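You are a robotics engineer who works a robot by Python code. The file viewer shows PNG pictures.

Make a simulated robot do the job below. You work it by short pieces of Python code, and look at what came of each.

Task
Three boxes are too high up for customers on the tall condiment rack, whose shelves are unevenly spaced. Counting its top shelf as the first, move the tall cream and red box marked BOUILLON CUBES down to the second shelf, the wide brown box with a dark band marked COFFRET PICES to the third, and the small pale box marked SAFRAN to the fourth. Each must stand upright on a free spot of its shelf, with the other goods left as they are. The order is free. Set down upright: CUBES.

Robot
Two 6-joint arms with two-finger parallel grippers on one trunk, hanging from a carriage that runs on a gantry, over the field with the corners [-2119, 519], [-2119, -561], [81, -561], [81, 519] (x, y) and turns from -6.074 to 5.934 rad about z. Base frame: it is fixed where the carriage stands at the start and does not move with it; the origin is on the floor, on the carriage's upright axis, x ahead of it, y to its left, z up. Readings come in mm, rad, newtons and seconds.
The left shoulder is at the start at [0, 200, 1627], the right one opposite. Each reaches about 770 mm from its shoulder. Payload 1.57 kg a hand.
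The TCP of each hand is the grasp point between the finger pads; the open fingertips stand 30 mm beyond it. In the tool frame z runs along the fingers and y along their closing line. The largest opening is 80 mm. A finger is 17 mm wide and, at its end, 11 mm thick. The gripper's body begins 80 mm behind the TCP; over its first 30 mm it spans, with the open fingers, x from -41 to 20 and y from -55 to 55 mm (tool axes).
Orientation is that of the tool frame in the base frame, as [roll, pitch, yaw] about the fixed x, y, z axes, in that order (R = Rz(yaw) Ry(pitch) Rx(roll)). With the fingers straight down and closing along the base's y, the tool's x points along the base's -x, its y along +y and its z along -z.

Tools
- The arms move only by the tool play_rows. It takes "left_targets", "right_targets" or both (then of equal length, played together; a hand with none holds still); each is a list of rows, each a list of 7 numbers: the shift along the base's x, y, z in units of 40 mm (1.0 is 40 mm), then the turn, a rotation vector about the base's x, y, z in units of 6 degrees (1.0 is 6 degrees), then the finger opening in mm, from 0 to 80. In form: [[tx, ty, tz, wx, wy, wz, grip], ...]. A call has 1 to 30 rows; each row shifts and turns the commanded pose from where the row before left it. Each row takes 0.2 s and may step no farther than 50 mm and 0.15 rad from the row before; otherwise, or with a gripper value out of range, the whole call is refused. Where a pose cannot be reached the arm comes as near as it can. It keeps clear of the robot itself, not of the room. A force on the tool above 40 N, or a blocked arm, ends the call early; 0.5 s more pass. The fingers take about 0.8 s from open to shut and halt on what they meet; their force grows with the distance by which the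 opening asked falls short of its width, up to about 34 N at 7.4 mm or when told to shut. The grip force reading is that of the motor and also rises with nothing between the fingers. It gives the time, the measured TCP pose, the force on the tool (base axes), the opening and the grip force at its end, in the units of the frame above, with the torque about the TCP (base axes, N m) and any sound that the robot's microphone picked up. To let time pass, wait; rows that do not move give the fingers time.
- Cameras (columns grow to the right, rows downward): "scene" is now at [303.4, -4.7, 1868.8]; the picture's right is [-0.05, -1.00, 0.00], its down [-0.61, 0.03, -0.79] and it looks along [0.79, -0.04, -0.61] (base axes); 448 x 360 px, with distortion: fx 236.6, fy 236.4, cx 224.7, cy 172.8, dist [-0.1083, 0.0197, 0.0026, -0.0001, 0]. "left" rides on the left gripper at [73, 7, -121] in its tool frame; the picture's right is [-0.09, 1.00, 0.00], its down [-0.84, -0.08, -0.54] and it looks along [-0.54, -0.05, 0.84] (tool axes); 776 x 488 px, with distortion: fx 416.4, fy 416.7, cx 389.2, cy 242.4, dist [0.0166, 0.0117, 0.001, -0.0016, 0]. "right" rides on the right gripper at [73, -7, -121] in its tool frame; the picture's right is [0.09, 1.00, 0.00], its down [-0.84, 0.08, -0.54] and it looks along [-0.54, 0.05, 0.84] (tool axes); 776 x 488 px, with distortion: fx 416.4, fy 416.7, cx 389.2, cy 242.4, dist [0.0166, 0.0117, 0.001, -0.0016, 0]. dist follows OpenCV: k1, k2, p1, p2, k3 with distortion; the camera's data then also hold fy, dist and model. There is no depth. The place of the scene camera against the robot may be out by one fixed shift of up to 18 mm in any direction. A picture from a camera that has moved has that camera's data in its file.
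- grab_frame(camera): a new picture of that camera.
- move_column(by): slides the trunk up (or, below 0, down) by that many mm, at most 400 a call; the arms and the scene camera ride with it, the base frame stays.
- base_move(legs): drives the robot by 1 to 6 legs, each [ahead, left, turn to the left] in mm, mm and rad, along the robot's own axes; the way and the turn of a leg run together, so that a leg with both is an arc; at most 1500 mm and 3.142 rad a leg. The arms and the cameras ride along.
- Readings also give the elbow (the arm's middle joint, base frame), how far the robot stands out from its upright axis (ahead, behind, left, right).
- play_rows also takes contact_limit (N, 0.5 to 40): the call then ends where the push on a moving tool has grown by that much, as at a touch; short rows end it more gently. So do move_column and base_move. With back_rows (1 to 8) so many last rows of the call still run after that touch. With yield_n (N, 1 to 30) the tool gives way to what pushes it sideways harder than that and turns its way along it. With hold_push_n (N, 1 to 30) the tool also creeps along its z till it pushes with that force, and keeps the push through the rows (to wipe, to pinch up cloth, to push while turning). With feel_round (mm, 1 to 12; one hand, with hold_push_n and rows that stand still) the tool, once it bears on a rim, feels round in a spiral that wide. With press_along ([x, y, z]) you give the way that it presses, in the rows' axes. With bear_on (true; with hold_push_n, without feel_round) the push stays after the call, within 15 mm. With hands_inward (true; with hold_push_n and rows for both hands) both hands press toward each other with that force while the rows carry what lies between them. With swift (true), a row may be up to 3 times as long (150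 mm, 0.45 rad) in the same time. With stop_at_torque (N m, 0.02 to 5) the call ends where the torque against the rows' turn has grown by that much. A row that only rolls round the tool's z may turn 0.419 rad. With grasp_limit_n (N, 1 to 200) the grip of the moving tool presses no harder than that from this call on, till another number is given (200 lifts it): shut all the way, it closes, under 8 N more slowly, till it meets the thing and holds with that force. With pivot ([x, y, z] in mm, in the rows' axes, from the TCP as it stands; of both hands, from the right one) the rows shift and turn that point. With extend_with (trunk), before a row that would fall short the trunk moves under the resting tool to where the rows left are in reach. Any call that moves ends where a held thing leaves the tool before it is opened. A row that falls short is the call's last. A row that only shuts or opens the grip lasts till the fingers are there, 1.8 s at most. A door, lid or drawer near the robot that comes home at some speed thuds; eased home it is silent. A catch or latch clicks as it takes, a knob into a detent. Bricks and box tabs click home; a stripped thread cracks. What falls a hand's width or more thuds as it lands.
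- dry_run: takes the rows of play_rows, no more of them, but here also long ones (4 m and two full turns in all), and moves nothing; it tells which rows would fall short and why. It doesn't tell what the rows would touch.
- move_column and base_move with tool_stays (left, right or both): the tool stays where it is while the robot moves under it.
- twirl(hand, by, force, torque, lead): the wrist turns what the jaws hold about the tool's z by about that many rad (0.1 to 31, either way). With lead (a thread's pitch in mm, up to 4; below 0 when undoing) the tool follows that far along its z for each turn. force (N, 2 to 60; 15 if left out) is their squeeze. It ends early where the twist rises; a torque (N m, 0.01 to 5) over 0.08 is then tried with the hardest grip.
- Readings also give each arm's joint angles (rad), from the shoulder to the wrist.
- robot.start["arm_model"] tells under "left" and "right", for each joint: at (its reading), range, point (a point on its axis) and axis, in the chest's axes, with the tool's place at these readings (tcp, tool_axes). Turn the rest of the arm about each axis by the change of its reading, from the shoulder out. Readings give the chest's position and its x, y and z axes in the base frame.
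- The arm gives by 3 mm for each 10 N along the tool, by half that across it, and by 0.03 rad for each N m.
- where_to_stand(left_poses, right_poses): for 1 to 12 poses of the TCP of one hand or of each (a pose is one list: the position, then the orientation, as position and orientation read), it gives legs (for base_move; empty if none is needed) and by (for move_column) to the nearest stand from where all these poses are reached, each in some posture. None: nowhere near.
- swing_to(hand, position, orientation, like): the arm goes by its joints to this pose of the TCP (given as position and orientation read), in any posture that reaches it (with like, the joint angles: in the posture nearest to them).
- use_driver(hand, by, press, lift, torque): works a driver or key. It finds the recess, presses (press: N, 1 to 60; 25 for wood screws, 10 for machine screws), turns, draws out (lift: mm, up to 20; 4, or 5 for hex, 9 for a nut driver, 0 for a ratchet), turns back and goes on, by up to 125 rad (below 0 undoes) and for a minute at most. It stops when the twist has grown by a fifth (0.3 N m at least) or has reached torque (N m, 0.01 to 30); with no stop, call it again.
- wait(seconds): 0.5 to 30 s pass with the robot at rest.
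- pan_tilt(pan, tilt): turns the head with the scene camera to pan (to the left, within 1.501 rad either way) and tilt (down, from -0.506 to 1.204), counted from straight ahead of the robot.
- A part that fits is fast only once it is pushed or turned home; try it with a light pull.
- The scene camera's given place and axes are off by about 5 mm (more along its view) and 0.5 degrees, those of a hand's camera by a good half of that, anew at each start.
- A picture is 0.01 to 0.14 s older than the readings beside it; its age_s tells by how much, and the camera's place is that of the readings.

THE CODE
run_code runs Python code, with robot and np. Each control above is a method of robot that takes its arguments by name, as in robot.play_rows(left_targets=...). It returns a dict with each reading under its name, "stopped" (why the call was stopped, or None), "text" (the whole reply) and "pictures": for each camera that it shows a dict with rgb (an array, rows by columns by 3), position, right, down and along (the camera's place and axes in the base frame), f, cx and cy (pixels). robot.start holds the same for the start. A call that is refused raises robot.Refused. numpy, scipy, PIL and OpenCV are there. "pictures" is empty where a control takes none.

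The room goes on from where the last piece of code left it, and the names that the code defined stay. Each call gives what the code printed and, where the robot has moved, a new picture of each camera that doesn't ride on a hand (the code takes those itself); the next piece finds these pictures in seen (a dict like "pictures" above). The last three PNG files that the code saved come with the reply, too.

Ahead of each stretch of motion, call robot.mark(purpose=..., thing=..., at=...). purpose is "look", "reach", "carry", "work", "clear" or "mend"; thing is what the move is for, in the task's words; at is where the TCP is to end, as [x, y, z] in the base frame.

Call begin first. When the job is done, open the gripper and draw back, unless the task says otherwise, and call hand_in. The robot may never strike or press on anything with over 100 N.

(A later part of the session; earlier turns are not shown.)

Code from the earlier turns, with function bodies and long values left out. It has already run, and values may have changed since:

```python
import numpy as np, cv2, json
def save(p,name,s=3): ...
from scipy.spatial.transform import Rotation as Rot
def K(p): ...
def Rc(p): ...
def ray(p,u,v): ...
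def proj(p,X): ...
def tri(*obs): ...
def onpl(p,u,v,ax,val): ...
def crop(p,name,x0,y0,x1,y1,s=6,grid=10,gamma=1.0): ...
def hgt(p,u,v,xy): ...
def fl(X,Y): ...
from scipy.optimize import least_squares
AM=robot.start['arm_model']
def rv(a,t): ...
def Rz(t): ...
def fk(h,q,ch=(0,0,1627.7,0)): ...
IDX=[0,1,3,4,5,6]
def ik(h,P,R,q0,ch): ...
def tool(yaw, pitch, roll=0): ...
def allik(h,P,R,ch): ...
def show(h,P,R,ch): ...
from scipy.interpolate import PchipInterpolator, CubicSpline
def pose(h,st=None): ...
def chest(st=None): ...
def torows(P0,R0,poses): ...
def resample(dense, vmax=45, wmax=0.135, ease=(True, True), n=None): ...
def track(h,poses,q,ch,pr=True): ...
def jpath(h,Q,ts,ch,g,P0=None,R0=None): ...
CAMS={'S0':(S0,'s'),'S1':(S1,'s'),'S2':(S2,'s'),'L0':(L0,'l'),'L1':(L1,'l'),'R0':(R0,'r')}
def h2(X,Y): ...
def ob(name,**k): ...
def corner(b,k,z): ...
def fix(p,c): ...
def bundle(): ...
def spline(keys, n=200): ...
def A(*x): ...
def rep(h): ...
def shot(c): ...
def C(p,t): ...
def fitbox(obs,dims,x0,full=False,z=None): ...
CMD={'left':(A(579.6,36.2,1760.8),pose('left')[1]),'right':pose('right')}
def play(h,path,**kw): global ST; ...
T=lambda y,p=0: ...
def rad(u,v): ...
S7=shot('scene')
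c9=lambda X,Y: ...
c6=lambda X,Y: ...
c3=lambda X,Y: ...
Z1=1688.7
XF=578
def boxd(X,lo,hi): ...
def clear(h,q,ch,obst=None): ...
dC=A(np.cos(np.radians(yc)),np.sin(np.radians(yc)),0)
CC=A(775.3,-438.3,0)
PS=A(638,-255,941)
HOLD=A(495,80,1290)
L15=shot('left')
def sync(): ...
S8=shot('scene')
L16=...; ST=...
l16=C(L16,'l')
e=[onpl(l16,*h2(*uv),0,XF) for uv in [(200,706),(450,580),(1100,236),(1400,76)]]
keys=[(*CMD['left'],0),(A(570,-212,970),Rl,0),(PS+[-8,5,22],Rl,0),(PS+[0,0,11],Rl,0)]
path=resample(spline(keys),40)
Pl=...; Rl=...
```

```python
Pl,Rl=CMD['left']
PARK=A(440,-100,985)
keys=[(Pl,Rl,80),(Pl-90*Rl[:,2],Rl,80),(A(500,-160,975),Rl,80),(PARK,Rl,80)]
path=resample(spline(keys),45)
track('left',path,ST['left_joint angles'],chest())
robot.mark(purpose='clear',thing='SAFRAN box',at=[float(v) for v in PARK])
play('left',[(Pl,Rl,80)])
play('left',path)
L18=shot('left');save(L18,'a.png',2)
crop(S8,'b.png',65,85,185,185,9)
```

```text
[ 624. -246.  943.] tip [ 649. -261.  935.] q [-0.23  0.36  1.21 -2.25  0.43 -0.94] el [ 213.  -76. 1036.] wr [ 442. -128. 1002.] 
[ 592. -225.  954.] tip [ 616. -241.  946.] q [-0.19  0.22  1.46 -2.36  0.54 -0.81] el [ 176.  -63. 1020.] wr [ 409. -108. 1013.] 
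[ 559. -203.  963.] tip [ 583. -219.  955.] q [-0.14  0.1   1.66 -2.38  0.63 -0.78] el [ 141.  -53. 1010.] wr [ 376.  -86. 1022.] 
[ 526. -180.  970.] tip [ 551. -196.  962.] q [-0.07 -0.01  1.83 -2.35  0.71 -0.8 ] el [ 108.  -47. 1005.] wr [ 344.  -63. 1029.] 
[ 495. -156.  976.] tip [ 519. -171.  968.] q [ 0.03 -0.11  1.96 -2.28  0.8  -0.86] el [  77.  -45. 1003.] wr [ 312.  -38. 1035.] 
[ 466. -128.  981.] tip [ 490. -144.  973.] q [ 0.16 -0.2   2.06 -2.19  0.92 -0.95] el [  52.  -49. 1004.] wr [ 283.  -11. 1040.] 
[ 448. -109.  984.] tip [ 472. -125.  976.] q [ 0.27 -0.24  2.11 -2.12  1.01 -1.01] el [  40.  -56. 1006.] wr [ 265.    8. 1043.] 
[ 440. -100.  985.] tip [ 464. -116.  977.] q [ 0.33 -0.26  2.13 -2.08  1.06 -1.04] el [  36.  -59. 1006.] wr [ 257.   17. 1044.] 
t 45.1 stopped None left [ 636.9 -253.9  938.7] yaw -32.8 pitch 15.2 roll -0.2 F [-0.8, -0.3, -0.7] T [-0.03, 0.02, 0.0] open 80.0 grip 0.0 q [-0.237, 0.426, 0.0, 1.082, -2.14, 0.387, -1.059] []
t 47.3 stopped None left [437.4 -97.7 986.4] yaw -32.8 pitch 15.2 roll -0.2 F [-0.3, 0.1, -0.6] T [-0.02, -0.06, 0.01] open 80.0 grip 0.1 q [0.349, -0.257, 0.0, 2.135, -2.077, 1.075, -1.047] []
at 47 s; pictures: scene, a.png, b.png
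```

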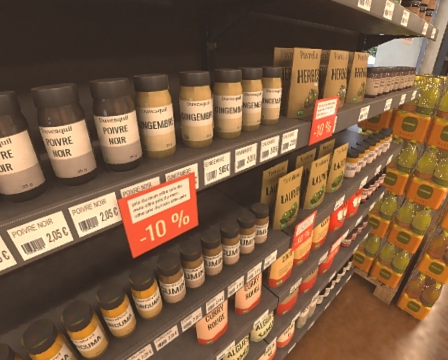

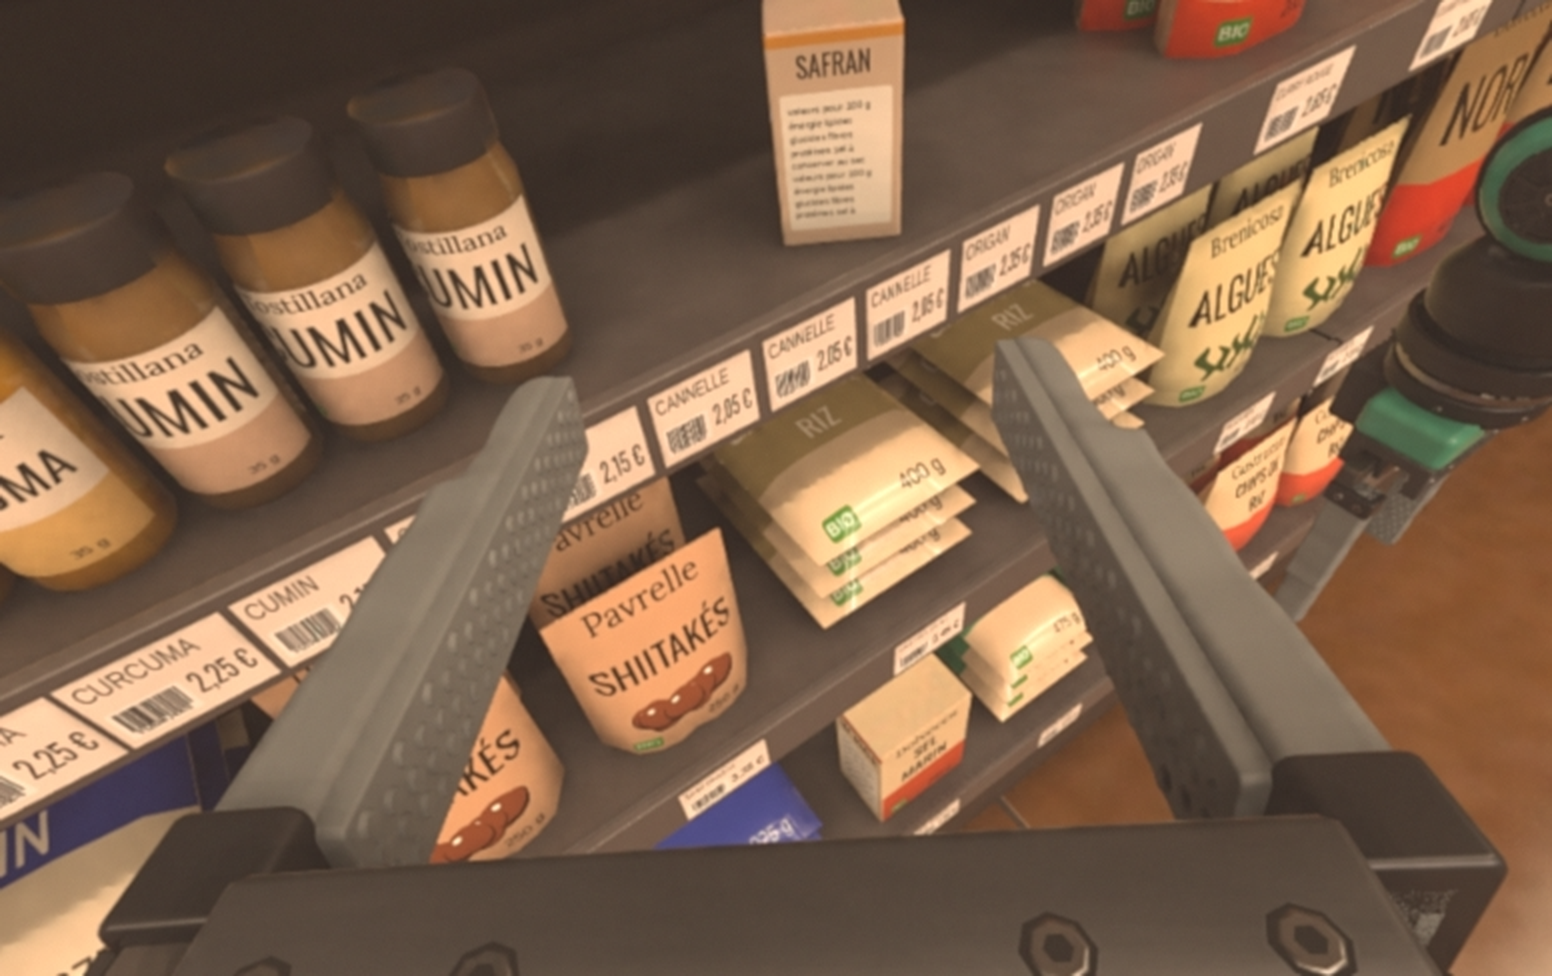

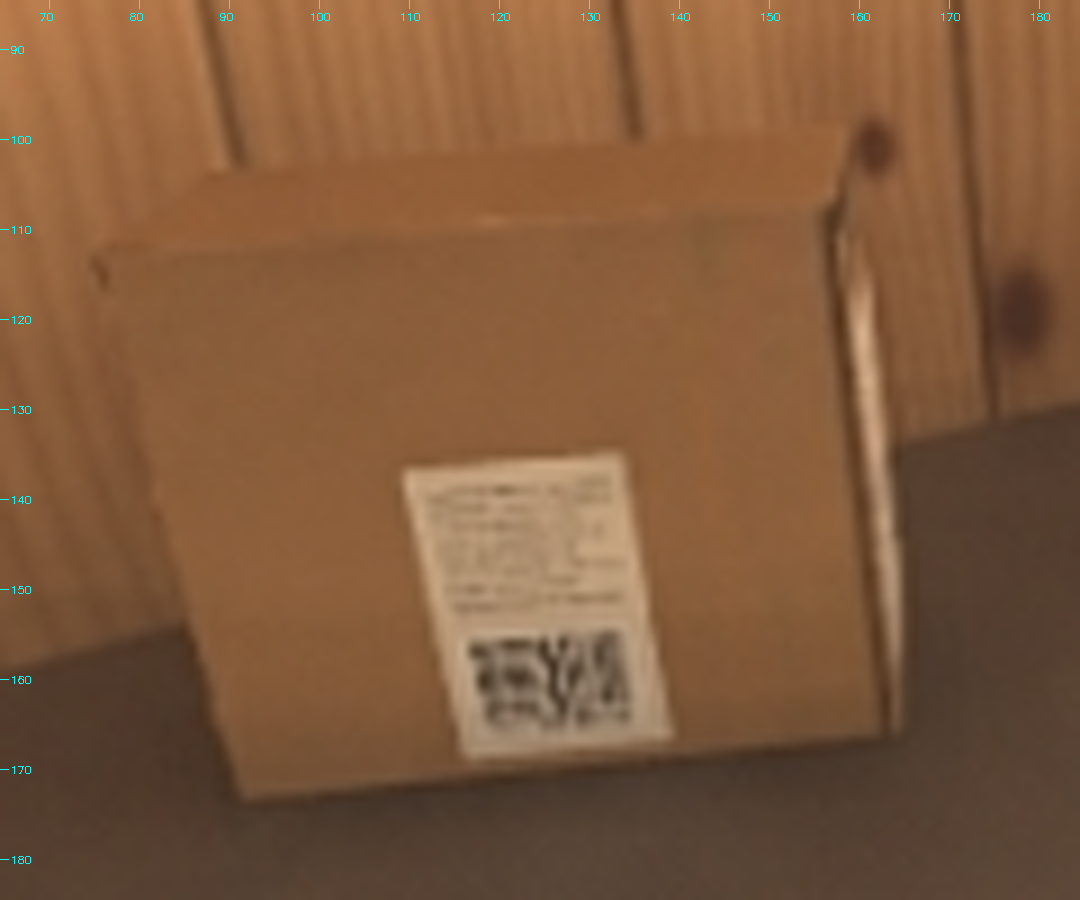

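```python
CAMS['S8']=(S8,'s')
c9=lambda X,Y:(65+X/9-.5,85+Y/9-.5)
ob(('C',1,1,0),S8=c9(243,800));ob(('C',-1,1,0),S8=c9(890,735))
ob(('C',1,1,1),S8=c9(90,255));ob(('C',1,-1,1),S8=c9(213,175));ob(('C',-1,1,1),S8=c9(825,207));ob(('C',-1,-1,1),S8=c9(850,125))
ob('c_a',S8=c9(402,470));ob('c_b',S8=c9(623,453));ob('c_c',S8=c9(675,738));ob('c_d',S8=c9(465,760))
ob('f_f',S8=c3(178,826));ob('f_g',S8=c3(213,889))
CAL,SH,BX,PT=bundle()
s8=C(S8,'s');s7=C(S7,'s')
for n,uv in dict(bag1=(906,414),bag2=(925,423),bag2r=(982,414),bag3=(858,404),seam=(915,466)).items(): print(n,onpl(s8,*c3(*uv),2,SH[0]))
print(tri((s8,*c3(970,56)),(s7,*c3(1106,89))))
print('SAFRAN',[onpl(C(L18,'l'),*h2(*uv),2,894) for uv in [(785,246),(900,235)]])
# where_to_stand only to learn how a leg with a turn is meant
G=CC-24*dC+[0,0,1768];R=T(62.4,30)
print(robot.where_to_stand(right_poses=[[*map(float,G),*map(float,Rot.from_matrix(R).as_euler('xyz'))]]))
```

```text
cost 44.13949510098479 cal {'s': array([ -1.05,  -0.72,   7.25,   0.14,   0.59,   0.21, -11.37,  -0.29,  -2.8 ]), 'l': array([-1.28,  0.28,  1.39,  0.28, -0.07, -0.06]), 'r': array([ 1.52, -0.67, -1.01,  0.05,  0.14, -0.09])}
shelf [1687.86  578.93    1.56] [1.38 1.65 3.12]
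B [615.93  73.59 -25.56  66.18  49.87 135.4 ] [1.82 0.88 0.54 1.45 0.59 0.67]
S [637.95 206.61 -54.11  73.55  49.73  83.53] [1.97 0.94 0.53 0.68 0.95 0.54]
C [ 778.94 -444.1    61.82  126.88   69.21  107.75] [2.08 1.67 0.59 0.88 2.2  0.85]
 res ('B', -1, -1, 0) L1 [-2.1  -0.31]
 res ('B', -1, -1, 1) L1 [2.16 1.73]
 res red4 S0 [2.03 0.29]
bag1 [ 643.2 -811.2 1687.9]
bag2 [ 621.9 -805.1 1687.9]
bag2r [ 603.4 -862.5 1687.9]
bag3 [ 682.8 -800.2 1687.9]
seam [ 580.4 -725.5 1687.9]
(array([ 627.9, -804.1, 1943.1]), [[0.0, -0.1], [-0.0, 0.1]])
SAFRAN [array([ 622.7, -213.3,  894. ]), array([ 596.2, -254.6,  894. ])]
{'stopped': None, 'text': 'legs: [[0.0, -225.0, 0.0], [0.0, 0.0, 1.047]]\nby: 300.0', 'legs': [[0.0, -225.0, 0.0], [0.0, 0.0, 1.047]], 'by': 300.0, 'pictures': {}}
at 47 s; pictures: scene
```

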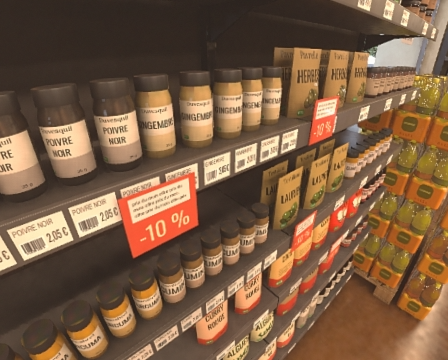

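```python
OBST={'top':([XF,-2000,1645],[900,2000,Z1]),'below':([XF,-2000,0],[900,2000,1645]),'bags':([615,-1300,Z1],[730,-797,1950]),'bags2':([597,-1300,Z1],[730,-825,1950])}
CC=A(*BX['C'][:2],0);yc=BX['C'][2];dC=A(np.cos(np.radians(yc)),np.sin(np.radians(yc)),0)
GC=CC-25*dC+[0,0,1768]
hd=41;chB=(78,-552,1628,np.radians(hd))
for pit in (28,29,30,31):
    q,e=ik('right',GC,T(yc,pit),[.6,1.8,0,.6,-2,1.4,-.6],chB);print(pit,q[IDX],round(e,1),clear('right',q,chB))
RDY=GC-112*T(yc,30)[:,2]+[-6,4,8];RR=T(54,31)
qr,e=ik('right',RDY,RR,q,chB);print(RDY,qr[IDX],e,clear('right',qr,chB))
th=np.radians(hd);v=Rz(-th/2)@A(0,-552+244,0)*(th/2)/np.sin(th/2);print(v)
for f in np.linspace(0,1,9):
    a=f*th;d=(Rz(a/2)@v)*f*(np.sinc(a/2/np.pi));c=(78+d[0],-244+d[1],1628,a);p_,R_,pts=fk('right',qr,c)
    print(np.round(c[:2]),p_.round(),pts[5].round(),clear('right',qr,c))
chA=(78,-244,1628,0.001)
q0=np.array(ST['right_joint angles'])
Q=[q0,[.2,-.1,0,1.35,-.25,-.15,0],[.42,.05,0,2.0,-1.25,.7,-.1],[.62,.85,0,1.9,-1.95,1.45,-.3],qr]
dense=jpath('right',Q,[0,.25,.48,.74,1],chA,80)
path=resample(dense,49,.149,ease=(False,True));print(len(path))
Qs=track('right',path,q0,chA)
print([min(clear('right',q,chA).values()) for q in Qs])
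```

```text
28 [ 0.58  1.75  0.7  -2.34  1.6  -0.55] 0.0 {'elbow': 28, 'fore': 4, 'wrist': 93, 'body': 80, 'tips': 57, 'cam': 181}
29 [ 0.58  1.77  0.65 -2.35  1.6  -0.56] 0.0 {'elbow': 33, 'fore': 10, 'wrist': 95, 'body': 82, 'tips': 56, 'cam': 183}
30 [ 0.58  1.8   0.6  -2.37  1.59 -0.58] 0.0 {'elbow': 38, 'fore': 16, 'wrist': 97, 'body': 83, 'tips': 56, 'cam': 184}
31 [ 0.57  1.83  0.54 -2.38  1.59 -0.6 ] 0.0 {'elbow': 46, 'fore': 24, 'wrist': 99, 'body': 85, 'tips': 56, 'cam': 185}
[ 715.34 -547.63 1832.  ] [ 0.72  1.83  0.98 -2.32  1.9  -0.28] 1.608165063125619e-13 {'elbow': 41, 'fore': 29, 'wrist': 52, 'body': 116, 'tips': 120, 'cam': 162}
[-110.2  -294.74    0.  ]
[  78. -244.] [ 562. -659. 1832.] [ 374. -702. 1948.] {'elbow': 234, 'fore': 218, 'wrist': 149, 'body': 120, 'tips': 95, 'cam': 144}
[  66. -281.] [ 585. -651. 1832.] [ 402. -711. 1948.] {'elbow': 213, 'fore': 190, 'wrist': 129, 'body': 101, 'tips': 103, 'cam': 128}
[  57. -320.] [ 607. -642. 1832.] [ 430. -718. 1948.] {'elbow': 190, 'fore': 162, 'wrist': 111, 'body': 90, 'tips': 116, 'cam': 117}
[  52. -359.] [ 628. -630. 1832.] [ 459. -722. 1948.] {'elbow': 166, 'fore': 136, 'wrist': 98, 'body': 85, 'tips': 120, 'cam': 112}
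[  50. -398.] [ 649. -617. 1832.] [ 488. -724. 1948.] {'elbow': 142, 'fore': 110, 'wrist': 89, 'body': 76, 'tips': 120, 'cam': 113}
[  52. -437.] [ 668. -602. 1832.] [ 517. -722. 1948.] {'elbow': 117, 'fore': 87, 'wrist': 77, 'body': 75, 'tips': 120, 'cam': 121}
[  57. -476.] [ 685. -585. 1832.] [ 546. -719. 1948.] {'elbow': 91, 'fore': 68, 'wrist': 62, 'body': 86, 'tips': 120, 'cam': 132}
[  66. -515.] [ 701. -567. 1832.] [ 574. -712. 1948.] {'elbow': 66, 'fore': 50, 'wrist': 51, 'body': 100, 'tips': 120, 'cam': 146}
[  78. -552.] [ 715. -548. 1832.] [ 602. -704. 1948.] {'elbow': 41, 'fore': 29, 'wrist': 52, 'body': 116, 'tips': 120, 'cam': 162}
36
[ 422. -471.  972.] tip [ 426. -472.  942.] q [ 0.08  0.36  0.6  -0.01 -0.82 -0.04] el [ 217. -454. 1357.] wr [ 390. -467. 1195.] 
[ 412. -481.  963.] tip [ 420. -483.  935.] q [ 0.1   0.21  0.76 -0.04 -0.69 -0.02] el [ 174. -453. 1339.] wr [ 349. -470. 1179.] 
[ 411. -491.  971.] tip [ 423. -494.  943.] q [ 0.12  0.09  0.91 -0.07 -0.57 -0.01] el [ 140. -451. 1330.] wr [ 318. -472. 1175.] 
[ 419. -502.  989.] tip [ 435. -505.  964.] q [ 0.14  0.01  1.03 -0.11 -0.46 -0.01] el [ 115. -449. 1326.] wr [ 299. -474. 1178.] 
[ 433. -511. 1017.] tip [ 452. -516.  994.] q [ 0.16 -0.05  1.13 -0.15 -0.37 -0.  ] el [  98. -447. 1324.] wr [ 288. -476. 1185.] 
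[ 451. -520. 1051.] tip [ 474. -526. 1031.] q [ 0.17 -0.08  1.22 -0.19 -0.28 -0.  ] el [  87. -445. 1323.] wr [ 284. -479. 1196.] 
[ 472. -529. 1090.] tip [ 496. -535. 1074.] q [ 0.19 -0.1   1.3  -0.23 -0.2  -0.  ] el [  82. -444. 1323.] wr [ 286. -483. 1208.] 
[ 492. -537. 1132.] tip [ 519. -543. 1120.] q [ 0.21 -0.1   1.38 -0.26 -0.12 -0.  ] el [  81. -444. 1323.] wr [ 292. -488. 1223.] 
[ 509. -544. 1177.] tip [ 537. -551. 1169.] q [ 0.22 -0.1   1.44 -0.31 -0.05 -0.  ] el [  82. -444. 1323.] wr [ 298. -493. 1238.] 
[ 521. -549. 1222.] tip [ 550. -556. 1218.] q [ 0.24 -0.09  1.51 -0.37  0.01 -0.01] el [  83. -445. 1323.] wr [ 304. -498. 1254.] 
[ 529. -552. 1267.] tip [ 558. -558. 1266.] q [ 0.25 -0.09  1.57 -0.44  0.08 -0.01] el [  85. -445. 1323.] wr [ 309. -503. 1270.] 
[ 533. -552. 1310.] tip [ 562. -558. 1313.] q [ 0.27 -0.08  1.63 -0.51  0.14 -0.02] el [  87. -446. 1323.] wr [ 314. -508. 1286.] 
[ 534. -550. 1350.] tip [ 563. -555. 1357.] q [ 0.28 -0.07  1.69 -0.59  0.2  -0.02] el [  90. -447. 1324.] wr [ 317. -513. 1302.] 
[ 532. -546. 1388.] tip [ 560. -550. 1397.] q [ 0.3  -0.06  1.75 -0.67  0.26 -0.03] el [  93. -448. 1324.] wr [ 320. -518. 1318.] 
[ 528. -539. 1423.] tip [ 555. -542. 1434.] q [ 0.32 -0.05  1.8  -0.75  0.32 -0.04] el [  96. -449. 1324.] wr [ 322. -523. 1333.] 
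[ 522. -531. 1453.] tip [ 549. -531. 1467.] q [ 0.33 -0.04  1.85 -0.84  0.38 -0.05] el [ 100. -451. 1324.] wr [ 323. -528. 1348.] 
[ 516. -521. 1479.] tip [ 542. -520. 1495.] q [ 0.35 -0.02  1.9  -0.92  0.44 -0.06] el [ 103. -453. 1324.] wr [ 324. -533. 1363.] 
[ 510. -510. 1500.] tip [ 535. -507. 1517.] q [ 0.37 -0.01  1.94 -1.01  0.51 -0.07] el [ 108. -455. 1325.] wr [ 324. -538. 1377.] 
[ 505. -499. 1516.] tip [ 529. -493. 1533.] q [ 0.39  0.01  1.97 -1.1   0.58 -0.08] el [ 113. -458. 1326.] wr [ 325. -544. 1389.] 
[ 503. -488. 1525.] tip [ 527. -480. 1541.] q [ 0.41  0.03  2.   -1.2   0.65 -0.09] el [ 119. -461. 1326.] wr [ 326. -550. 1401.] 
[ 505. -479. 1526.] tip [ 528. -468. 1541.] q [ 0.43  0.06  2.   -1.29  0.74 -0.11] el [ 126. -466. 1328.] wr [ 329. -558. 1410.] 
[ 509. -473. 1528.] tip [ 532. -460. 1542.] q [ 0.45  0.11  2.   -1.37  0.82 -0.13] el [ 138. -472. 1331.] wr [ 335. -568. 1422.] 
[ 516. -471. 1533.] tip [ 539. -456. 1545.] q [ 0.47  0.17  1.99 -1.45  0.9  -0.15] el [ 152. -482. 1335.] wr [ 343. -579. 1438.] 
[ 523. -472. 1540.] tip [ 546. -456. 1551.] q [ 0.5   0.24  1.99 -1.53  0.98 -0.17] el [ 169. -493. 1341.] wr [ 351. -591. 1457.] 
[ 532. -476. 1550.] tip [ 555. -459. 1559.] q [ 0.52  0.31  1.98 -1.6   1.06 -0.2 ] el [ 187. -505. 1350.] wr [ 360. -603. 1480.] 
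[ 541. -483. 1562.] tip [ 564. -465. 1569.] q [ 0.54  0.4   1.97 -1.67  1.13 -0.22] el [ 206. -519. 1362.] wr [ 367. -615. 1507.] 
[ 549. -492. 1577.] tip [ 573. -474. 1582.] q [ 0.56  0.49  1.96 -1.73  1.2  -0.25] el [ 225. -535. 1377.] wr [ 374. -627. 1537.] 
[ 558. -505. 1596.] tip [ 581. -487. 1599.] q [ 0.58  0.59  1.94 -1.8   1.28 -0.27] el [ 244. -551. 1396.] wr [ 379. -639. 1571.] 
[ 565. -520. 1619.] tip [ 589. -503. 1620.] q [ 0.6   0.71  1.93 -1.87  1.36 -0.29] el [ 262. -568. 1420.] wr [ 381. -649. 1609.] 
[ 570. -538. 1648.] tip [ 596. -522. 1647.] q [ 0.62  0.84  1.9  -1.94  1.44 -0.3 ] el [ 280. -587. 1450.] wr [ 380. -658. 1653.] 
[ 576. -562. 1683.] tip [ 603. -548. 1680.] q [ 0.64  0.99  1.84 -2.03  1.54 -0.3 ] el [ 297. -606. 1491.] wr [ 378. -667. 1705.] 
[ 584. -594. 1718.] tip [ 611. -583. 1713.] q [ 0.66  1.18  1.72 -2.11  1.64 -0.3 ] el [ 309. -623. 1542.] wr [ 380. -679. 1762.] 
[ 587. -626. 1754.] tip [ 614. -617. 1746.] q [ 0.69  1.37  1.52 -2.19  1.73 -0.3 ] el [ 313. -635. 1601.] wr [ 383. -692. 1821.] 
[ 581. -650. 1793.] tip [ 607. -643. 1781.] q [ 0.7   1.6   1.27 -2.26  1.83 -0.29] el [ 308. -639. 1669.] wr [ 382. -702. 1886.] 
[ 569. -658. 1820.] tip [ 595. -652. 1805.] q [ 0.71  1.75  1.08 -2.3   1.88 -0.29] el [ 299. -635. 1715.] wr [ 378. -703. 1928.] 
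[ 562. -658. 1832.] tip [ 587. -653. 1817.] q [ 0.72  1.83  0.98 -2.32  1.9  -0.28] el [ 293. -631. 1737.] wr [ 374. -702. 1948.] 
[125, 146, 143, 131, 114, 93, 71, 49, 31, 17, 9, 4, 1, 1, 3, 6, 11, 15, 19, 20, 18, 13, 7, 0, 0, 0, 0, 0, 0, 0, 0, 11, 43, 81, 95, 95]
at 47 s; pictures: none, as the robot has not moved
```

```python
from scipy.optimize import minimize
HP=np.array([[x,y,z] for x in(-41,20) for y in(-55,55) for z in(-80,-120)]+[[x,y,30] for x in(-9,9) for y in(-51,51)]+[[100,0,-125]],float)
ts=[0,.25,.5,.75,1];tt=np.linspace(0,1,33)
def mk(x):
    V=np.zeros((3,7));V[:,IDX]=x.reshape(3,6);return np.array([q0,*V,qr])
rg=np.array(AM['right']['range'])
def cost(x):
    Qd=CubicSpline(ts,mk(x),bc_type='natural')(tt);F=[fk('right',q,chA) for q in Qd]
    Ps=np.array([f[0] for f in F]);Rs=Rot.from_matrix(np.array([f[1] for f in F]))
    dp=np.diff(Ps,axis=0)/49;dr=(Rs[1:]*Rs[:-1].inv()).as_rotvec()/.149
    r=[dp.ravel()*.7,dr.ravel(),np.diff(dp,axis=0).ravel()*2,np.diff(dr,axis=0).ravel()*2]
    pen=[]
    for (p,R,pts),q in zip(F,Qd):
        H=p+HP@R.T;d=np.linalg.norm(np.maximum(np.c_[XF-H[:,0],H[:,2]-Z1],0),axis=1)+np.minimum(np.maximum(XF-H[:,0],H[:,2]-Z1),0)
        pen+=[max(0,42-d.min())*.5,max(0,q[5]-1.92)*30,max(0,-.96-q[5])*30,max(0,q[3]-2.4)*30,max(0,p[1]+400)*.1]
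    return np.concatenate(r+[pen])
x0=np.array([[.2,-.3,1.5,-.25,-.15,0],[.42,-.1,2.1,-1.25,.7,-.1],[.7,.85,2.1,-1.95,1.65,-.3]]).ravel()
s=least_squares(cost,x0,max_nfev=25)
sp=CubicSpline(ts,mk(s.x),bc_type='natural');print(mk(s.x))
dense=[(*fk('right',sp(t),chA)[:2],80) for t in np.linspace(0,1,300)]
path=resample(dense,49,.149,ease=(False,True));print(len(path))
Qs=track('right',path,q0,chA)
print([min(clear('right',q,chA).values()) for q in Qs])
```

```text
[[ 0.06  0.56  0.    0.4   0.   -0.96 -0.06]
 [ 0.29 -0.23  0.    1.63 -0.54 -0.19 -0.35]
 [ 0.51 -0.13  0.    2.24 -1.5   0.2  -0.15]
 [ 1.01  0.69  0.    2.08 -1.87  1.16 -0.34]
 [ 0.72  1.83  0.    0.98 -2.32  1.9  -0.28]]
33
[ 449. -482.  992.] tip [ 453. -484.  962.] q [ 0.09  0.45  0.55 -0.04 -0.86 -0.11] el [ 240. -457. 1370.] wr [ 419. -473. 1215.] 
[ 457. -500.  991.] tip [ 465. -502.  962.] q [ 0.11  0.35  0.69 -0.08 -0.77 -0.15] el [ 213. -459. 1355.] wr [ 398. -480. 1207.] 
[ 462. -516.  998.] tip [ 474. -520.  971.] q [ 0.14  0.25  0.83 -0.13 -0.67 -0.2 ] el [ 185. -459. 1343.] wr [ 375. -486. 1203.] 
[ 465. -531. 1012.] tip [ 480. -536.  987.] q [ 0.17  0.16  0.97 -0.18 -0.58 -0.24] el [ 158. -457. 1334.] wr [ 353. -490. 1203.] 
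[ 466. -544. 1033.] tip [ 484. -551. 1010.] q [ 0.19  0.07  1.1  -0.23 -0.49 -0.28] el [ 131. -454. 1328.] wr [ 331. -493. 1206.] 
[ 465. -556. 1060.] tip [ 486. -564. 1040.] q [ 0.22 -0.02  1.24 -0.29 -0.41 -0.31] el [ 106. -450. 1325.] wr [ 311. -495. 1212.] 
[ 463. -565. 1093.] tip [ 486. -574. 1076.] q [ 0.24 -0.09  1.36 -0.35 -0.33 -0.33] el [  84. -445. 1323.] wr [ 292. -496. 1222.] 
[ 461. -572. 1131.] tip [ 486. -582. 1117.] q [ 0.26 -0.16  1.49 -0.43 -0.26 -0.35] el [  64. -440. 1324.] wr [ 276. -497. 1235.] 
[ 459. -578. 1172.] tip [ 485. -588. 1161.] q [ 0.28 -0.22  1.61 -0.52 -0.2  -0.35] el [  47. -435. 1325.] wr [ 263. -498. 1250.] 
[ 457. -581. 1215.] tip [ 484. -593. 1208.] q [ 0.3  -0.26  1.72 -0.62 -0.15 -0.34] el [  35. -430. 1327.] wr [ 254. -498. 1267.] 
[ 456. -584. 1260.] tip [ 483. -595. 1257.] q [ 0.32 -0.29  1.82 -0.74 -0.1  -0.32] el [  27. -427. 1328.] wr [ 249. -500. 1286.] 
[ 455. -586. 1306.] tip [ 483. -597. 1306.] q [ 0.33 -0.3   1.91 -0.87 -0.06 -0.3 ] el [  23. -425. 1329.] wr [ 247. -502. 1305.] 
[ 455. -587. 1351.] tip [ 483. -598. 1355.] q [ 0.35 -0.3   2.   -1.   -0.03 -0.26] el [  24. -424. 1329.] wr [ 247. -506. 1326.] 
[ 455. -589. 1396.] tip [ 482. -599. 1402.] q [ 0.38 -0.28  2.07 -1.13  0.01 -0.23] el [  29. -424. 1328.] wr [ 249. -511. 1346.] 
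[ 454. -591. 1438.] tip [ 480. -601. 1448.] q [ 0.41 -0.25  2.13 -1.25  0.06 -0.2 ] el [  38. -426. 1326.] wr [ 253. -519. 1366.] 
[ 453. -593. 1479.] tip [ 478. -602. 1491.] q [ 0.44 -0.21  2.18 -1.37  0.11 -0.17] el [  51. -431. 1325.] wr [ 258. -528. 1386.] 
[ 451. -597. 1516.] tip [ 476. -604. 1530.] q [ 0.49 -0.16  2.22 -1.47  0.18 -0.16] el [  66. -437. 1324.] wr [ 262. -541. 1406.] 
[ 449. -601. 1549.] tip [ 474. -607. 1565.] q [ 0.54 -0.09  2.25 -1.55  0.26 -0.15] el [  83. -446. 1323.] wr [ 266. -557. 1426.] 
[ 448. -606. 1577.] tip [ 472. -611. 1595.] q [ 0.61 -0.02  2.27 -1.61  0.35 -0.16] el [ 100. -459. 1324.] wr [ 268. -575. 1446.] 
[ 447. -613. 1601.] tip [ 471. -616. 1619.] q [ 0.67  0.05  2.28 -1.66  0.44 -0.18] el [ 117. -474. 1327.] wr [ 268. -594. 1466.] 
[ 448. -622. 1620.] tip [ 472. -622. 1638.] q [ 0.74  0.14  2.28 -1.7   0.55 -0.2 ] el [ 133. -493. 1332.] wr [ 267. -615. 1487.] 
[ 449. -632. 1636.] tip [ 474. -631. 1653.] q [ 0.8   0.22  2.27 -1.74  0.66 -0.23] el [ 148. -515. 1340.] wr [ 265. -636. 1508.] 
[ 452. -644. 1649.] tip [ 477. -642. 1665.] q [ 0.86  0.32  2.25 -1.77  0.77 -0.26] el [ 161. -540. 1351.] wr [ 262. -658. 1530.] 
[ 456. -659. 1660.] tip [ 482. -656. 1674.] q [ 0.92  0.42  2.21 -1.79  0.89 -0.28] el [ 172. -567. 1366.] wr [ 258. -681. 1555.] 
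[ 462. -676. 1670.] tip [ 489. -673. 1682.] q [ 0.97  0.54  2.16 -1.82  1.01 -0.31] el [ 182. -595. 1385.] wr [ 256. -703. 1583.] 
[ 470. -696. 1681.] tip [ 499. -692. 1690.] q [ 1.01  0.67  2.09 -1.86  1.14 -0.34] el [ 193. -625. 1412.] wr [ 257. -726. 1617.] 
[ 484. -717. 1695.] tip [ 513. -713. 1700.] q [ 1.02  0.83  1.97 -1.91  1.28 -0.35] el [ 207. -653. 1448.] wr [ 264. -747. 1658.] 
[ 504. -732. 1716.] tip [ 534. -728. 1716.] q [ 1.01  1.01  1.82 -1.98  1.42 -0.36] el [ 226. -675. 1496.] wr [ 281. -763. 1710.] 
[ 528. -736. 1742.] tip [ 557. -732. 1738.] q [ 0.96  1.22  1.63 -2.06  1.55 -0.35] el [ 249. -685. 1554.] wr [ 307. -768. 1769.] 
[ 549. -723. 1773.] tip [ 578. -718. 1765.] q [ 0.89  1.43  1.41 -2.14  1.68 -0.33] el [ 271. -679. 1617.] wr [ 335. -758. 1832.] 
[ 563. -695. 1804.] tip [ 590. -689. 1792.] q [ 0.8   1.63  1.19 -2.23  1.8  -0.31] el [ 287. -659. 1681.] wr [ 360. -734. 1894.] 
[ 564. -670. 1824.] tip [ 590. -665. 1809.] q [ 0.74  1.77  1.05 -2.29  1.87 -0.29] el [ 292. -640. 1720.] wr [ 371. -713. 1932.] 
[ 562. -658. 1832.] tip [ 587. -653. 1817.] q [ 0.72  1.83  0.98 -2.32  1.9  -0.28] el [ 293. -631. 1737.] wr [ 374. -702. 1948.] 
[96, 98, 90, 84, 81, 80, 81, 84, 88, 88, 86, 84, 81, 79, 77, 77, 77, 78, 80, 81, 82, 82, 82, 79, 76, 69, 56, 43, 46, 39, 59, 83, 95]
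at 47 s; pictures: none, as the robot has not moved
```

```python
Q=[q0,[.13,-.2,0,1.45,-.15,-.25,0],[.25,-.25,0,2.0,-.75,.35,-.03],[.45,.05,0,2.3,-1.5,.95,-.12],[.7,.9,0,2.1,-2.0,1.62,-.25],qr]
sp=CubicSpline([0,.2,.38,.56,.78,1],np.array(Q,float),bc_type='natural')
dense=[(*fk('right',sp(t),chA)[:2],80) for t in np.linspace(0,1,300)]
path=resample(dense,49,.149,ease=(False,True));print(len(path))
Qs=track('right',path,q0,chA)
print([min(clear('right',q,chA).values()) for q in Qs])
```

```text
38
[ 441. -468.  985.] tip [ 445. -469.  955.] q [ 0.07  0.41  0.58 -0.   -0.85 -0.05] el [ 230. -454. 1364.] wr [ 408. -466. 1208.] 
[ 440. -473.  980.] tip [ 449. -474.  951.] q [ 0.08  0.28  0.75 -0.01 -0.74 -0.03] el [ 193. -452. 1346.] wr [ 376. -466. 1196.] 
[ 439. -478.  987.] tip [ 451. -479.  959.] q [ 0.09  0.15  0.92 -0.02 -0.63 -0.02] el [ 156. -450. 1333.] wr [ 345. -466. 1191.] 
[ 438. -483. 1003.] tip [ 455. -485.  978.] q [ 0.1   0.03  1.07 -0.04 -0.53 -0.01] el [ 121. -448. 1326.] wr [ 316. -466. 1192.] 
[ 440. -489. 1029.] tip [ 460. -492. 1007.] q [ 0.11 -0.07  1.22 -0.07 -0.43 -0.01] el [  92. -445. 1324.] wr [ 292. -467. 1198.] 
[ 443. -495. 1063.] tip [ 466. -499. 1043.] q [ 0.12 -0.14  1.35 -0.11 -0.33 -0.  ] el [  68. -442. 1323.] wr [ 274. -467. 1207.] 
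[ 449. -500. 1101.] tip [ 474. -505. 1085.] q [ 0.13 -0.2   1.46 -0.15 -0.24  0.  ] el [  50. -440. 1325.] wr [ 261. -467. 1220.] 
[ 456. -505. 1141.] tip [ 483. -510. 1129.] q [ 0.14 -0.24  1.55 -0.21 -0.16  0.  ] el [  38. -438. 1326.] wr [ 254. -469. 1233.] 
[ 464. -509. 1184.] tip [ 492. -514. 1175.] q [ 0.16 -0.27  1.64 -0.27 -0.08  0.  ] el [  30. -436. 1327.] wr [ 251. -471. 1247.] 
[ 470. -511. 1226.] tip [ 499. -516. 1222.] q [ 0.17 -0.28  1.71 -0.34 -0.01 -0.  ] el [  26. -435. 1328.] wr [ 251. -473. 1261.] 
[ 474. -511. 1268.] tip [ 504. -515. 1267.] q [ 0.18 -0.29  1.78 -0.41  0.06 -0.01] el [  25. -434. 1328.] wr [ 252. -476. 1275.] 
[ 477. -509. 1309.] tip [ 506. -513. 1312.] q [ 0.2  -0.29  1.83 -0.48  0.13 -0.01] el [  25. -433. 1328.] wr [ 255. -479. 1289.] 
[ 477. -505. 1348.] tip [ 507. -508. 1354.] q [ 0.21 -0.28  1.89 -0.56  0.2  -0.02] el [  27. -433. 1328.] wr [ 258. -482. 1303.] 
[ 476. -499. 1384.] tip [ 505. -501. 1393.] q [ 0.23 -0.27  1.94 -0.64  0.26 -0.02] el [  31. -433. 1327.] wr [ 262. -486. 1317.] 
[ 473. -492. 1418.] tip [ 501. -493. 1429.] q [ 0.24 -0.26  1.98 -0.72  0.33 -0.03] el [  35. -433. 1327.] wr [ 266. -490. 1331.] 
[ 469. -484. 1448.] tip [ 495. -482. 1462.] q [ 0.26 -0.24  2.03 -0.8   0.39 -0.03] el [  40. -433. 1326.] wr [ 269. -495. 1344.] 
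[ 463. -474. 1474.] tip [ 489. -471. 1490.] q [ 0.28 -0.22  2.07 -0.89  0.46 -0.04] el [  46. -434. 1325.] wr [ 272. -499. 1358.] 
[ 458. -464. 1497.] tip [ 482. -458. 1513.] q [ 0.3  -0.2   2.11 -0.97  0.52 -0.05] el [  53. -436. 1324.] wr [ 275. -504. 1372.] 
[ 453. -453. 1516.] tip [ 476. -446. 1533.] q [ 0.32 -0.17  2.15 -1.06  0.58 -0.06] el [  60. -438. 1324.] wr [ 278. -510. 1386.] 
[ 449. -444. 1531.] tip [ 471. -434. 1549.] q [ 0.34 -0.14  2.18 -1.15  0.65 -0.07] el [  69. -440. 1323.] wr [ 281. -515. 1400.] 
[ 446. -435. 1544.] tip [ 468. -423. 1561.] q [ 0.36 -0.11  2.22 -1.23  0.71 -0.08] el [  79. -444. 1323.] wr [ 283. -522. 1415.] 
[ 445. -427. 1553.] tip [ 466. -414. 1570.] q [ 0.39 -0.07  2.24 -1.31  0.78 -0.09] el [  89. -448. 1324.] wr [ 286. -528. 1429.] 
[ 445. -422. 1561.] tip [ 466. -407. 1577.] q [ 0.41 -0.03  2.27 -1.39  0.85 -0.1 ] el [ 102. -454. 1324.] wr [ 289. -536. 1445.] 
[ 447. -420. 1567.] tip [ 468. -403. 1582.] q [ 0.44  0.03  2.29 -1.47  0.92 -0.11] el [ 116. -461. 1326.] wr [ 292. -544. 1461.] 
[ 451. -420. 1573.] tip [ 472. -402. 1586.] q [ 0.47  0.09  2.31 -1.54  0.99 -0.13] el [ 131. -470. 1329.] wr [ 296. -553. 1479.] 
[ 457. -424. 1579.] tip [ 478. -405. 1590.] q [ 0.5   0.15  2.32 -1.61  1.07 -0.14] el [ 148. -481. 1334.] wr [ 299. -563. 1498.] 
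[ 464. -431. 1585.] tip [ 486. -413. 1594.] q [ 0.53  0.23  2.33 -1.67  1.15 -0.16] el [ 167. -495. 1341.] wr [ 303. -573. 1519.] 
[ 473. -443. 1593.] tip [ 495. -424. 1599.] q [ 0.56  0.32  2.33 -1.74  1.23 -0.17] el [ 186. -511. 1351.] wr [ 306. -585. 1542.] 
[ 483. -459. 1602.] tip [ 506. -441. 1607.] q [ 0.59  0.42  2.31 -1.8   1.31 -0.19] el [ 207. -529. 1365.] wr [ 309. -598. 1568.] 
[ 495. -480. 1615.] tip [ 519. -463. 1617.] q [ 0.62  0.54  2.29 -1.85  1.4  -0.21] el [ 227. -551. 1385.] wr [ 313. -612. 1597.] 
[ 508. -507. 1633.] tip [ 533. -491. 1633.] q [ 0.66  0.67  2.23 -1.91  1.49 -0.23] el [ 248. -575. 1412.] wr [ 318. -628. 1633.] 
[ 522. -541. 1659.] tip [ 549. -527. 1656.] q [ 0.69  0.84  2.14 -1.98  1.59 -0.24] el [ 269. -601. 1450.] wr [ 324. -646. 1676.] 
[ 537. -576. 1689.] tip [ 564. -564. 1685.] q [ 0.71  1.01  2.01 -2.04  1.67 -0.26] el [ 285. -623. 1494.] wr [ 332. -663. 1724.] 
[ 550. -607. 1723.] tip [ 578. -597. 1716.] q [ 0.73  1.18  1.84 -2.1   1.74 -0.27] el [ 297. -638. 1545.] wr [ 343. -679. 1774.] 
[ 562. -634. 1760.] tip [ 589. -627. 1751.] q [ 0.73  1.38  1.6  -2.17  1.8  -0.28] el [ 304. -646. 1604.] wr [ 357. -693. 1831.] 
[ 568. -654. 1801.] tip [ 595. -647. 1788.] q [ 0.73  1.61  1.29 -2.25  1.86 -0.28] el [ 303. -644. 1674.] wr [ 369. -702. 1895.] 
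[ 565. -658. 1823.] tip [ 591. -652. 1808.] q [ 0.72  1.76  1.08 -2.3   1.89 -0.28] el [ 297. -636. 1718.] wr [ 374. -703. 1932.] 
[ 562. -658. 1832.] tip [ 587. -653. 1817.] q [ 0.72  1.83  0.98 -2.32  1.9  -0.28] el [ 293. -631. 1737.] wr [ 374. -702. 1948.] 
[107, 118, 115, 112, 108, 102, 94, 86, 78, 71, 66, 63, 60, 59, 60, 62, 65, 69, 72, 75, 76, 77, 75, 73, 68, 63, 56, 48, 39, 28, 17, 5, 0, 22, 47, 88, 95, 95]
at 47 s; pictures: none, as the robot has not moved
```

```python
Q=[q0,[.13,-.2,0,1.45,-.15,-.25,0],[.27,-.25,0,2.0,-.75,.32,-.03],[.55,.08,0,2.3,-1.48,.85,-.12],[.92,.9,0,2.08,-1.93,1.5,-.27],qr]
sp=CubicSpline([0,.2,.38,.56,.78,1],np.array(Q,float),bc_type='natural')
dense=[(*fk('right',sp(t),chA)[:2],80) for t in np.linspace(0,1,300)]
path=resample(dense,49,.149,ease=(False,True));print(len(path))
Qs=track('right',path,q0,chA,pr=False)
print([min(clear('right',q,chA).values()) for q in Qs]);print(np.array(Qs)[:,5])
print(np.array([p[0] for p in path[-12:]]).round())
robot.mark(purpose='reach',thing='COFFRET PICES box',at=[float(v) for v in GC])
ST=robot.move_column(by=320);sync()
rows=torows(*CMD['right'],path)
print(robot.dry_run(right_targets=rows[:30])['text'])
```

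```text
37
[106, 117, 114, 110, 106, 100, 93, 85, 78, 71, 67, 63, 60, 59, 59, 61, 63, 66, 68, 70, 70, 70, 70, 68, 66, 62, 59, 55, 52, 49, 45, 40, 51, 68, 72, 87, 95]
[-0.85 -0.74 -0.63 -0.52 -0.42 -0.32 -0.23 -0.15 -0.07  0.    0.07  0.14  0.2   0.27  0.33  0.39  0.44  0.5   0.56  0.62  0.68  0.74  0.8   0.87  0.93  1.01
  1.08  1.16  1.24  1.33  1.43  1.54  1.64  1.75  1.83  1.88  1.9 ]
[[ 459. -497. 1614.]
 [ 464. -512. 1624.]
 [ 469. -532. 1633.]
 [ 474. -555. 1645.]
 [ 480. -584. 1659.]
 [ 487. -617. 1678.]
 [ 498. -654. 1706.]
 [ 516. -683. 1740.]
 [ 540. -694. 1778.]
 [ 557. -683. 1809.]
 [ 562. -667. 1825.]
 [ 562. -658. 1832.]]
None [74.2, -248.0, 0.009] (78.8, -245.0, 1626.3, np.float64(0.0011999994240004975)) [ 437.7  -98.2 1304.4] [ 437.9 -465.9  998.8]
every row is in reach
at 51 s; pictures: scene
```

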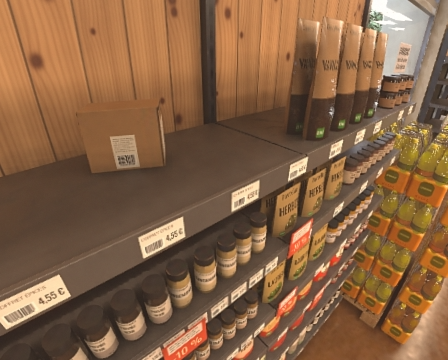

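```python
play('right',path[:28])
if not ST['stopped'] and np.abs(np.array(ST['right_joint angles'])-Qs[27]).max()<.2:
    d=robot.dry_run(right_targets=torows(*CMD['right'],path[28:]))['text'];print(d)
    if 'every row' in d: play('right',path[28:])
R1=shot('right');save(R1,'a.png',2)
```

```text
t 57.7 stopped None right [ 468.9 -531.2 1635. ] yaw 28.6 pitch -18.0 roll -13.5 F [0.2, 0.6, 0.4] T [0.02, -0.01, 0.03] open 80.2 grip 0.2 q [0.749, 0.417, 0.0, 2.32, -1.742, 1.157, -0.175] []
every row is in reach
t 60.1 stopped None right [ 564.2 -655.6 1831.2] yaw 13.0 pitch 31.1 roll 0.0 F [-0.6, -0.6, 0.1] T [-0.04, 0.03, 0.0] open 80.2 grip 0.0 q [0.709, 1.827, 0.0, 0.986, -2.325, 1.899, -0.279] []
at 60 s; pictures: scene, a.png
```

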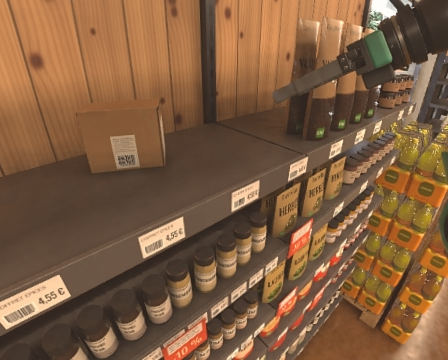

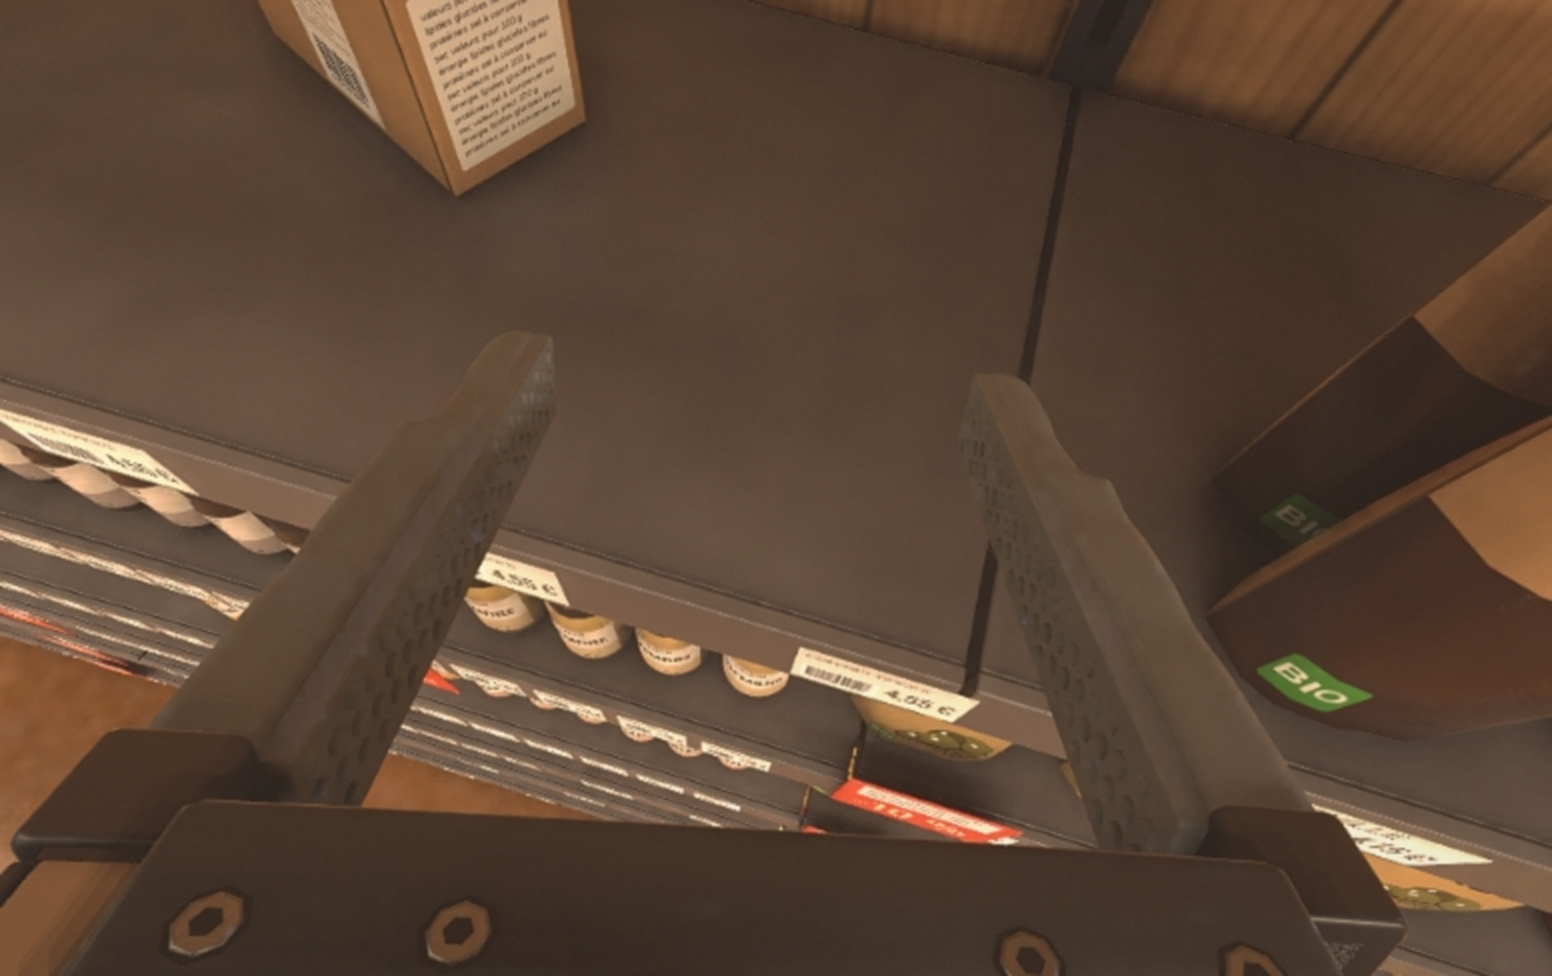

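```python
r1=C(R1,'r')
pp=[onpl(r1,*h2(*uv),2,Z1) for uv in [(457,195),(586,121),(270,30)]];print(pp,np.linalg.norm(pp[0]-pp[1]),np.degrees(np.arctan2(*(pp[2]-pp[0])[1::-1])))
print([corner(BX['C'],('C',-1,s,0),Z1).round() for s in (1,-1)])
print('bags',[onpl(r1,*h2(*uv),2,Z1) for uv in [(1213,482),(1208,615),(1300,712),(1400,738)]],'edge',[onpl(r1,*h2(*uv),2,Z1) for uv in [(975,675),(300,480),(20,392)]])
c0=chest();qn=np.array(ST['right_joint angles']);th=np.radians(40.5)-c0[3]
v=Rz(-c0[3]-th/2)@A(77-c0[0],-551-c0[1],0)*(th/2)/np.sin(th/2);print(v,th)
for mode in ('twist','straight'):
  out=[]
  for f in np.linspace(0,1,9):
    a=f*th;d=(Rz(a/2)@v)*f*(np.sinc(a/2/np.pi)) if mode=='twist' else v*f
    c=(c0[0]+d[0],c0[1]+d[1],c0[2],c0[3]+a);out.append(min(clear('right',qn,c).values()))
  print(mode,out,np.round(c,2),fk('right',qn,c)[0])
```

```text
[array([ 718.6, -487.6, 1688.7]), array([ 778.3, -520.5, 1688.7]), array([ 779.2, -371.8, 1688.7])] 68.16524040887695 62.376215099719225
[array([ 718., -484., 1689.]), array([ 779., -516., 1689.])]
bags [array([ 683.9, -808.5, 1688.7]), array([ 629.4, -808.7, 1688.7]), array([ 604.4, -840.5, 1688.7]), array([ 605.8, -873.2, 1688.7])] edge [array([ 584. , -732.5, 1688.7]), array([ 582.1, -494.9, 1688.7]), array([ 584.5, -393.3, 1688.7])]
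[-110.04 -292.43    0.  ] 0.7056583476337029
twist [97, 102, 92, 86, 78, 76, 65, 52, 31] [  76.63 -551.   1626.4     0.71] [ 713.17 -548.64 1831.57]
straight [97, 103, 97, 98, 99, 100, 107, 117, 119] [ -31.24 -537.43 1626.4     0.71] [ 605.3  -535.07 1831.57]
at 60 s; pictures: none, as the robot has not moved
```

```python
ST=robot.base_move(legs=[[float(v[0]),float(v[1]),float(th)]]);sync();rep('right')
R2=shot('right');S10=shot('scene');save(R2,'a.png',2);save(S10,'b.png',2)
```

```text
None [74.5, -548.0, 0.719] (75.5, -549.5, 1626.4, np.float64(0.7178892838260441)) [ 249.8 -203.3 1306.3] [ 711.9 -541.5 1830.6]
t 62.5 stopped None right [ 711.9 -541.5 1830.6] yaw 54.0 pitch 31.0 roll 0.1 F [1.5, 0.1, 0.8] T [0.02, 0.01, 0.01] open 80.2 grip 0.1 q [0.709, 1.827, 0.0, 0.988, -2.325, 1.899, -0.278] []
at 63 s; pictures: scene, a.png, b.png
```

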